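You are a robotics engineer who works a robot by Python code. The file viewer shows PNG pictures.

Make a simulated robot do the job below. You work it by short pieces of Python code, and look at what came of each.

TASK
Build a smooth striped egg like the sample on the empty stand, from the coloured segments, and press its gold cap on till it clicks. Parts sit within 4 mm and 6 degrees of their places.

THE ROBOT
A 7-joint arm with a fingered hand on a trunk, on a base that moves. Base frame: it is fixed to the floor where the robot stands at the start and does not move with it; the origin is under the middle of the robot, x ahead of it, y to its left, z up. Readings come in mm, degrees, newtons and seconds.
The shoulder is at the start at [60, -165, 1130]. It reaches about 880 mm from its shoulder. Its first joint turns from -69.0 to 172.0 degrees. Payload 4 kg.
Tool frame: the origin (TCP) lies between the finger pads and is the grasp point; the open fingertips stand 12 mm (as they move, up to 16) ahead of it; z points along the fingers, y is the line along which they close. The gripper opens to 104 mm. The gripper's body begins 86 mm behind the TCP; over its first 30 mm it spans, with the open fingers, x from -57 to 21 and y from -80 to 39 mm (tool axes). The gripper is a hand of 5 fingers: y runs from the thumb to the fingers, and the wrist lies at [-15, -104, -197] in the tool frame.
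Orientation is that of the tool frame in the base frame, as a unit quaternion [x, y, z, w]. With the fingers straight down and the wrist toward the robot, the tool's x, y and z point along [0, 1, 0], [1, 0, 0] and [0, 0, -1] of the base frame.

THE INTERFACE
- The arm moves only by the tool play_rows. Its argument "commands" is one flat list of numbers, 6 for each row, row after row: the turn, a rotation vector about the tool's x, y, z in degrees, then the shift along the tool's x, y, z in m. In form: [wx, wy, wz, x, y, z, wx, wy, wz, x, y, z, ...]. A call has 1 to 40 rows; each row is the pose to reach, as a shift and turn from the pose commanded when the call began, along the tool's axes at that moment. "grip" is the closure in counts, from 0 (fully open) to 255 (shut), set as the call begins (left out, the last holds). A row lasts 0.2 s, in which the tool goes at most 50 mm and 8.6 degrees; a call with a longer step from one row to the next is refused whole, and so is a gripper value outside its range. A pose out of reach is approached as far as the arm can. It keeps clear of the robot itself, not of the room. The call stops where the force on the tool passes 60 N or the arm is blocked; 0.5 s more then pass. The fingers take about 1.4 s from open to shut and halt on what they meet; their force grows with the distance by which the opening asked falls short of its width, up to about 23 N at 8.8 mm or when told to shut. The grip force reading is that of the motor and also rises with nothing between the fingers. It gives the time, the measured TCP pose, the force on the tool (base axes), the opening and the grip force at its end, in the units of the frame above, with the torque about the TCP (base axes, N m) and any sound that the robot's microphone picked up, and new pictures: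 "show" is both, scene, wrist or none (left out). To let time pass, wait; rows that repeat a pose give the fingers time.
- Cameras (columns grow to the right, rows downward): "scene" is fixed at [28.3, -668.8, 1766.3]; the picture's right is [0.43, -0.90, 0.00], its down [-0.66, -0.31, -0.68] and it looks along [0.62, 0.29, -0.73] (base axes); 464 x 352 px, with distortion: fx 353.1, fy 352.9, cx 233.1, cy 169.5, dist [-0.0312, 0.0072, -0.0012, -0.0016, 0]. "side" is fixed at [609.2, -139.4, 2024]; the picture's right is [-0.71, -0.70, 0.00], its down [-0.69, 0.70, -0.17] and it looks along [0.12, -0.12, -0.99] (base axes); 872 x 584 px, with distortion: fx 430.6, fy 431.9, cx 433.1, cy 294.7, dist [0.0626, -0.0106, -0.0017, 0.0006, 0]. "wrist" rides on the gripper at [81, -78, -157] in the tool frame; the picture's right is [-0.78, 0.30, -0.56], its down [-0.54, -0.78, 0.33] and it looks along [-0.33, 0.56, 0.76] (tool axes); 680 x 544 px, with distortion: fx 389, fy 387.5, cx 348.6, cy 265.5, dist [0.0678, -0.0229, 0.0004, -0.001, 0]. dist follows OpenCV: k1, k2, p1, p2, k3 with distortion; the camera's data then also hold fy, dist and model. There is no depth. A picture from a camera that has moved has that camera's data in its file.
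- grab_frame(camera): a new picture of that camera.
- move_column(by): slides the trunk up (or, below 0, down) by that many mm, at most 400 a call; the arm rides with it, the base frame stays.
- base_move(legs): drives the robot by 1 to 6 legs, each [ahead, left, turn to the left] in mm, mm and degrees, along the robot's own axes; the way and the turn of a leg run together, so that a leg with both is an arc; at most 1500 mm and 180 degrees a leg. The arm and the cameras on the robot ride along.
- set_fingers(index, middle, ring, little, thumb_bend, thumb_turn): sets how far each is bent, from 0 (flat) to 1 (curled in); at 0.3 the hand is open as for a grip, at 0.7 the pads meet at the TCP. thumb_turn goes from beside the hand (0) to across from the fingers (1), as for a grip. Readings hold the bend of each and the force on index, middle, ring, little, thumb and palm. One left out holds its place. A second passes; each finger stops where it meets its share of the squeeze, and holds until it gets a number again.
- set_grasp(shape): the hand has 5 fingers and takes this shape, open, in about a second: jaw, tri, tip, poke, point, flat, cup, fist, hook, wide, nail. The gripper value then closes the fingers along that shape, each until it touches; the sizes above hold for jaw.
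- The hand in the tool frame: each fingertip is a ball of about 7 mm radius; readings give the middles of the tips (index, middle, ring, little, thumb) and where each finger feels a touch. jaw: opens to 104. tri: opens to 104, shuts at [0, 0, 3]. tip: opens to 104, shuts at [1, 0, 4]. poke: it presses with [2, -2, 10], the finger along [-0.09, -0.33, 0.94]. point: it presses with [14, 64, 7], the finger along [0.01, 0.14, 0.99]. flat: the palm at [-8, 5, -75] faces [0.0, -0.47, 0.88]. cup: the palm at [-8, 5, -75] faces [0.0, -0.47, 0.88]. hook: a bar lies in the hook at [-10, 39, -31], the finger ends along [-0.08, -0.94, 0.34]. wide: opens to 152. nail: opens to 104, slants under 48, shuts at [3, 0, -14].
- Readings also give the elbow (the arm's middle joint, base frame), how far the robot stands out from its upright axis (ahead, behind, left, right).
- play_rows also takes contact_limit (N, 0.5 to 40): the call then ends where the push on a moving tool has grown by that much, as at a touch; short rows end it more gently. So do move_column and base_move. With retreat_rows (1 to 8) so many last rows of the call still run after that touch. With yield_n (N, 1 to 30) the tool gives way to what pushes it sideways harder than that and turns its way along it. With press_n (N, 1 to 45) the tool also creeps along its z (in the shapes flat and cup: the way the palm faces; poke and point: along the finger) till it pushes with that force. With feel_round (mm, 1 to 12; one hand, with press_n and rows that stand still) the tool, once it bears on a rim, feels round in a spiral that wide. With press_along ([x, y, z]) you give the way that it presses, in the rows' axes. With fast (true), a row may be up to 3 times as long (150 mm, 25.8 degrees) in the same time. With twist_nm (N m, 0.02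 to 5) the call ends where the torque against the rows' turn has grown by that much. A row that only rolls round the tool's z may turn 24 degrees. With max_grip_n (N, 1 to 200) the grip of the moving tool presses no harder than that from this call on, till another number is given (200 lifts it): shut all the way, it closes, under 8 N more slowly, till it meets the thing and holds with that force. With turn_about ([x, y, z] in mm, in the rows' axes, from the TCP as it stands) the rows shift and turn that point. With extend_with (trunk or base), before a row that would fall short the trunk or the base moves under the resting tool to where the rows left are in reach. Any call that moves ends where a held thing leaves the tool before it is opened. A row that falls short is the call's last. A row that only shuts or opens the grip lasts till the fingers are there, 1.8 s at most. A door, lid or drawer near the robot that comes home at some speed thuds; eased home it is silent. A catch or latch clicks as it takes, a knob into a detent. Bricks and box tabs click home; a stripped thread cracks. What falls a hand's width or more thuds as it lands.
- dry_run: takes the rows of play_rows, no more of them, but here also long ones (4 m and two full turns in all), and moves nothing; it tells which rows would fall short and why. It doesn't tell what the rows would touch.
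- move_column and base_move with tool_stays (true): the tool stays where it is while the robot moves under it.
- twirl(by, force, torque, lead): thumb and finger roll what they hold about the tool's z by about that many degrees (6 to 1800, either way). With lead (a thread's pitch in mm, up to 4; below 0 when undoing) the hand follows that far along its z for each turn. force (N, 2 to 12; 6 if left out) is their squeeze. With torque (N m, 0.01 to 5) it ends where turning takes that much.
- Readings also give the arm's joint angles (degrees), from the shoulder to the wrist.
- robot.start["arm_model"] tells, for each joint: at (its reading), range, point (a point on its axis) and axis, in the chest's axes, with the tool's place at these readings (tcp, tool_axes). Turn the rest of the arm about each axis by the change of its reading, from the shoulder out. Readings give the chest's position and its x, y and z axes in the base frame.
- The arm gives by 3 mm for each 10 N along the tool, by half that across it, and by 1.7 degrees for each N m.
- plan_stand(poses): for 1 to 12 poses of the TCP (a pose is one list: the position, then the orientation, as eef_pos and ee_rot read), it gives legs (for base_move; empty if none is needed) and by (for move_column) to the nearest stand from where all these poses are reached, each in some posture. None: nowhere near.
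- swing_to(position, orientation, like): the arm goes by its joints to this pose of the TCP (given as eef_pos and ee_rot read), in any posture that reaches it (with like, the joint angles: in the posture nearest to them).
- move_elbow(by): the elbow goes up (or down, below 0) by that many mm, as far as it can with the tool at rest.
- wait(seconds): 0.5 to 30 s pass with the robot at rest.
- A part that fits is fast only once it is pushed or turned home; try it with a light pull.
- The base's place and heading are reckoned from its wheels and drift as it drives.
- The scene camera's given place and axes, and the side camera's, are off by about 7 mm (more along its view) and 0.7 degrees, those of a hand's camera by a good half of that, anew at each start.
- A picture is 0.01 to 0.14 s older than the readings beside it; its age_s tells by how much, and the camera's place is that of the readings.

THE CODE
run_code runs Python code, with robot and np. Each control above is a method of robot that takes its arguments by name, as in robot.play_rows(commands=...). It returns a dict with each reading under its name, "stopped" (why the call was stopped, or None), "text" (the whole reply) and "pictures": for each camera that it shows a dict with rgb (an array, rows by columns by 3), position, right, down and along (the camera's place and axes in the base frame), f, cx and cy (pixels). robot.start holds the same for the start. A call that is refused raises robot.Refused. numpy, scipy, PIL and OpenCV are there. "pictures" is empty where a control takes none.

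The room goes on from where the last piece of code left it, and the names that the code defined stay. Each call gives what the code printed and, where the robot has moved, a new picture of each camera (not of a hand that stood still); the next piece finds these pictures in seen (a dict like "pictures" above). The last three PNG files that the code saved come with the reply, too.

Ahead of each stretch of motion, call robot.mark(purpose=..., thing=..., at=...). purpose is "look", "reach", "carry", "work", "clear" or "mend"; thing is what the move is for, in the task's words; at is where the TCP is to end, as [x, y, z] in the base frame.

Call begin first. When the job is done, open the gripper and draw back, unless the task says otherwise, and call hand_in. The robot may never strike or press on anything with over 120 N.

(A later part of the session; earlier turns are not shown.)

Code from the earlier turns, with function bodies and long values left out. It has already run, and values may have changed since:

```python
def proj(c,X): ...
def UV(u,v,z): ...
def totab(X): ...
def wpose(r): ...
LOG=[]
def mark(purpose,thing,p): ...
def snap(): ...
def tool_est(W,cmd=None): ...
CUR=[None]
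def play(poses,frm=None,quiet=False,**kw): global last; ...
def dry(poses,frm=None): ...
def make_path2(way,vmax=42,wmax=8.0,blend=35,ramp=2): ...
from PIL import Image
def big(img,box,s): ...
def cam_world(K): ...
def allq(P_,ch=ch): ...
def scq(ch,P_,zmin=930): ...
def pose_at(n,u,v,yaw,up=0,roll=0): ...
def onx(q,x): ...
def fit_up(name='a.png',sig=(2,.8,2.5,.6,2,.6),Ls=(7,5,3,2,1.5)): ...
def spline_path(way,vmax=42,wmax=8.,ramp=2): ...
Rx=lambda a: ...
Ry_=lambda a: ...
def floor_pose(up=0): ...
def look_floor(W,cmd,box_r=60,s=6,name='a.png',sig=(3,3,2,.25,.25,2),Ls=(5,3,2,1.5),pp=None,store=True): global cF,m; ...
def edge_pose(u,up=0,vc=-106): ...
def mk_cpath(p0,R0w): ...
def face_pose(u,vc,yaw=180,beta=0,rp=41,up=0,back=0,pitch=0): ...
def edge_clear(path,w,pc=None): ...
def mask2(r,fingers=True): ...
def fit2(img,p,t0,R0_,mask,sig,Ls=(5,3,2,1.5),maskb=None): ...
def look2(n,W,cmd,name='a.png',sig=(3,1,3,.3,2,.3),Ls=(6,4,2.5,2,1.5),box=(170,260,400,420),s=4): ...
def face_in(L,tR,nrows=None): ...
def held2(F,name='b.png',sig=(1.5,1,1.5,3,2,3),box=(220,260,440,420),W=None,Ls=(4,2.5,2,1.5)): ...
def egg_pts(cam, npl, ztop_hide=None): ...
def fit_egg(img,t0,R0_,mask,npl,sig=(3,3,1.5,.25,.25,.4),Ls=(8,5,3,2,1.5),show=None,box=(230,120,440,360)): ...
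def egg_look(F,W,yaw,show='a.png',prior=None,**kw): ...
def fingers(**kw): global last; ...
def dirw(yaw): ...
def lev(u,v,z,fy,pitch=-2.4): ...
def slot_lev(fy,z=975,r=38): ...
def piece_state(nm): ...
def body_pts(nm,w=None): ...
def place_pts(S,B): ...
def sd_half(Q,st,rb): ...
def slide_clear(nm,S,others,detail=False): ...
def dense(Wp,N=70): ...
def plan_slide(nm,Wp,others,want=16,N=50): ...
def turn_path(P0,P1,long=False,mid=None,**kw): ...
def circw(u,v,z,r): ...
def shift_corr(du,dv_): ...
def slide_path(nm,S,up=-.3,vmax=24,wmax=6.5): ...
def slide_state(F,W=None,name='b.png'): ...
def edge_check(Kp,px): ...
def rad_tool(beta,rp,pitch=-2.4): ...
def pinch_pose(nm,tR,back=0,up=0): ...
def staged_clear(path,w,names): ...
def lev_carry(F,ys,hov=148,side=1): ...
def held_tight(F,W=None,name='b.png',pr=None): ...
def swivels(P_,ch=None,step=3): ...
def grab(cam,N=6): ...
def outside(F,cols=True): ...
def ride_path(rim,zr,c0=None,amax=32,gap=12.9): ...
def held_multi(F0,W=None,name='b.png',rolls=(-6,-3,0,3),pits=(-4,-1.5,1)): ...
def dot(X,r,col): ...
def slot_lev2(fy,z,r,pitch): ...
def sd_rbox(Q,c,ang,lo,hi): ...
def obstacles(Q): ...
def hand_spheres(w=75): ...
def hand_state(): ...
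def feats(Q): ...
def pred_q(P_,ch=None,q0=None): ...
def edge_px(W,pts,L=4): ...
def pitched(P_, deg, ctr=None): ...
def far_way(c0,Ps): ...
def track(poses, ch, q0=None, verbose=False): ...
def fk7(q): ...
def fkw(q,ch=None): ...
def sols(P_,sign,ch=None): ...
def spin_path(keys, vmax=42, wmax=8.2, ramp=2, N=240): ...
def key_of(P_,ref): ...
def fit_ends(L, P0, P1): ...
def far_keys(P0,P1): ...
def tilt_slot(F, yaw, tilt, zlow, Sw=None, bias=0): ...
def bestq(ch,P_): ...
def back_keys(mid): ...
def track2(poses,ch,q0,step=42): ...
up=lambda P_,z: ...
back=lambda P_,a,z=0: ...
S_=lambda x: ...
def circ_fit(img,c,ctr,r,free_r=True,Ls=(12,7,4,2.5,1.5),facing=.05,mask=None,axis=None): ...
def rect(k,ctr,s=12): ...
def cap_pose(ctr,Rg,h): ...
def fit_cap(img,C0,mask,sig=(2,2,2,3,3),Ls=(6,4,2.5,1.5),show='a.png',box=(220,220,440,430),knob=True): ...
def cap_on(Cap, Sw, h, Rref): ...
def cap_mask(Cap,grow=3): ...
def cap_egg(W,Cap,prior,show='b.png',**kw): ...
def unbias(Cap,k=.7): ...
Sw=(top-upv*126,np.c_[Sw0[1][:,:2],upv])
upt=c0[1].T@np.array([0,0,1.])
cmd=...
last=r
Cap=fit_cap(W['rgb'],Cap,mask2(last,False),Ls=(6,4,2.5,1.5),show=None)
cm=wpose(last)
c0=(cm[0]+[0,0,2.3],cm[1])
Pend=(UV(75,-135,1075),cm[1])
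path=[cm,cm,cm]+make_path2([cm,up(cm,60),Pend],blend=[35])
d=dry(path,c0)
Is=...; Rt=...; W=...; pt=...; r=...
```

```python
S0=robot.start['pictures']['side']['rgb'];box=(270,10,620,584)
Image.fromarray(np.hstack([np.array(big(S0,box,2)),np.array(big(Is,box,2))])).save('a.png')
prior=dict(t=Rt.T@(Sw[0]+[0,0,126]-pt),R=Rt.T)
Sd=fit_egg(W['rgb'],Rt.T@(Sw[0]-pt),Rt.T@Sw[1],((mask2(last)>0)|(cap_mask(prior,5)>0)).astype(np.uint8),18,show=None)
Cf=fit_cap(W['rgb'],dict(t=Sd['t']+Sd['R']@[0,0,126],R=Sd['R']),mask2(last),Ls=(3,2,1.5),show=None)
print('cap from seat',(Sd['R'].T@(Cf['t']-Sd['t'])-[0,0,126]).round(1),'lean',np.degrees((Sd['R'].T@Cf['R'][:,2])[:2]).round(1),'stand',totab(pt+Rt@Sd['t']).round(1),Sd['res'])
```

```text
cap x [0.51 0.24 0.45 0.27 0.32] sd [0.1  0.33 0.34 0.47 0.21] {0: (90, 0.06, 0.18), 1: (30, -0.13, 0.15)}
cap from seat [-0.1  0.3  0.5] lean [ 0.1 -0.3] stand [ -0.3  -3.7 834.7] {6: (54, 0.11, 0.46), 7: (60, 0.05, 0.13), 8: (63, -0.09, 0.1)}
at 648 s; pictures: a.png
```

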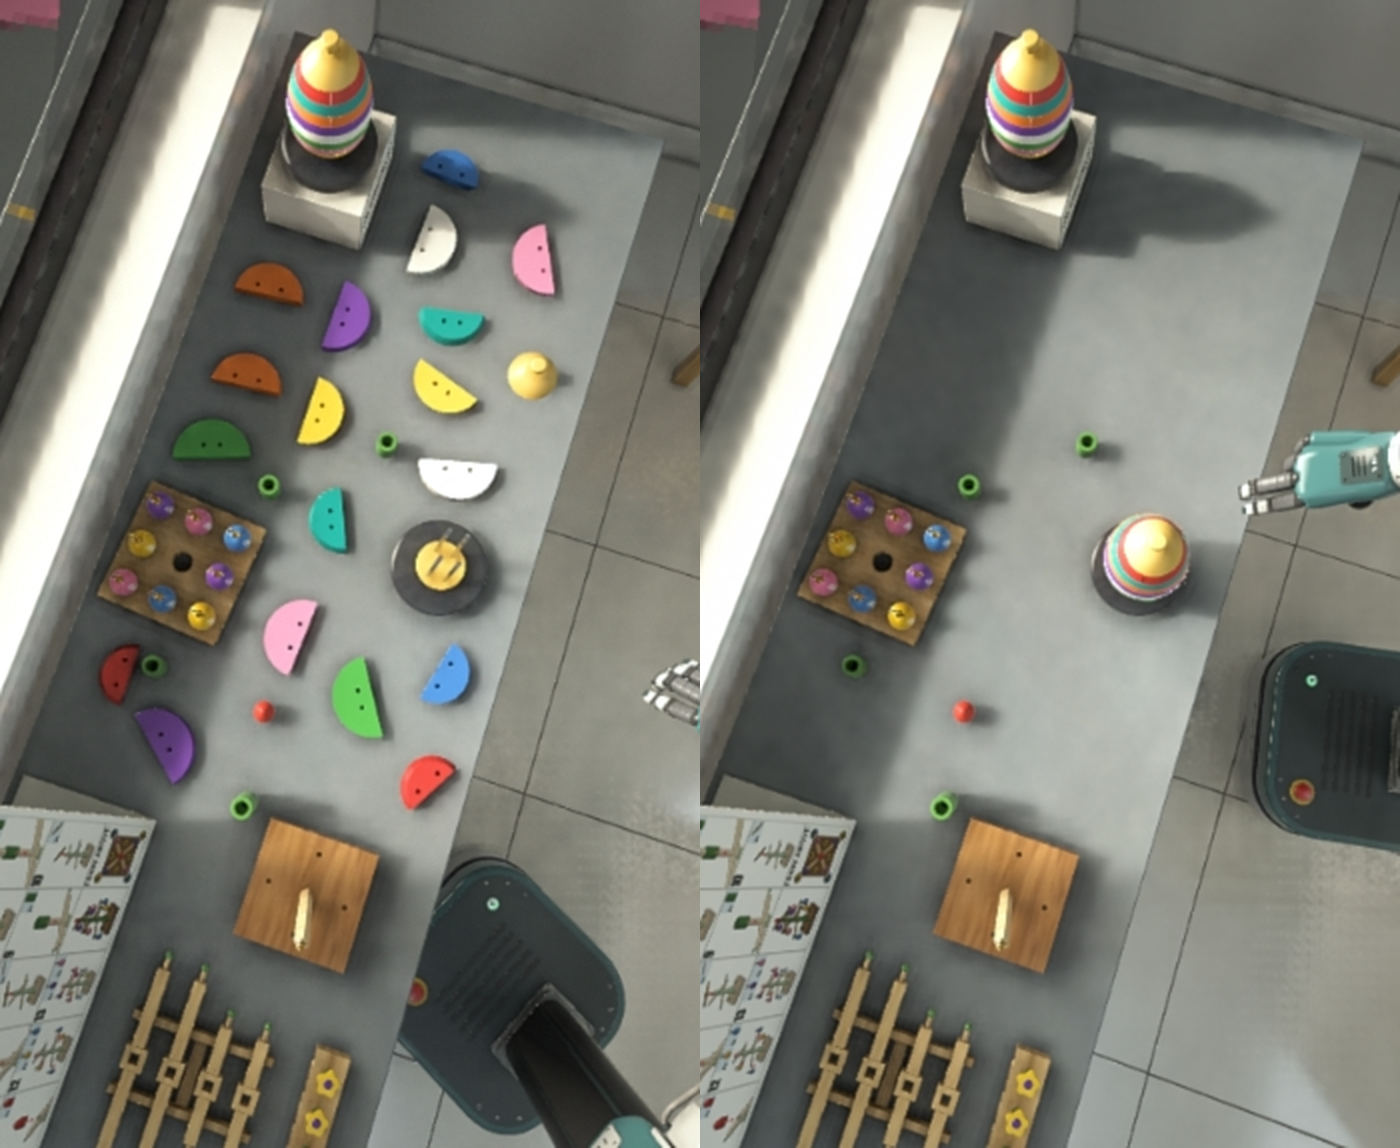

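Request:
hand_in()

```text
Handed in.
```

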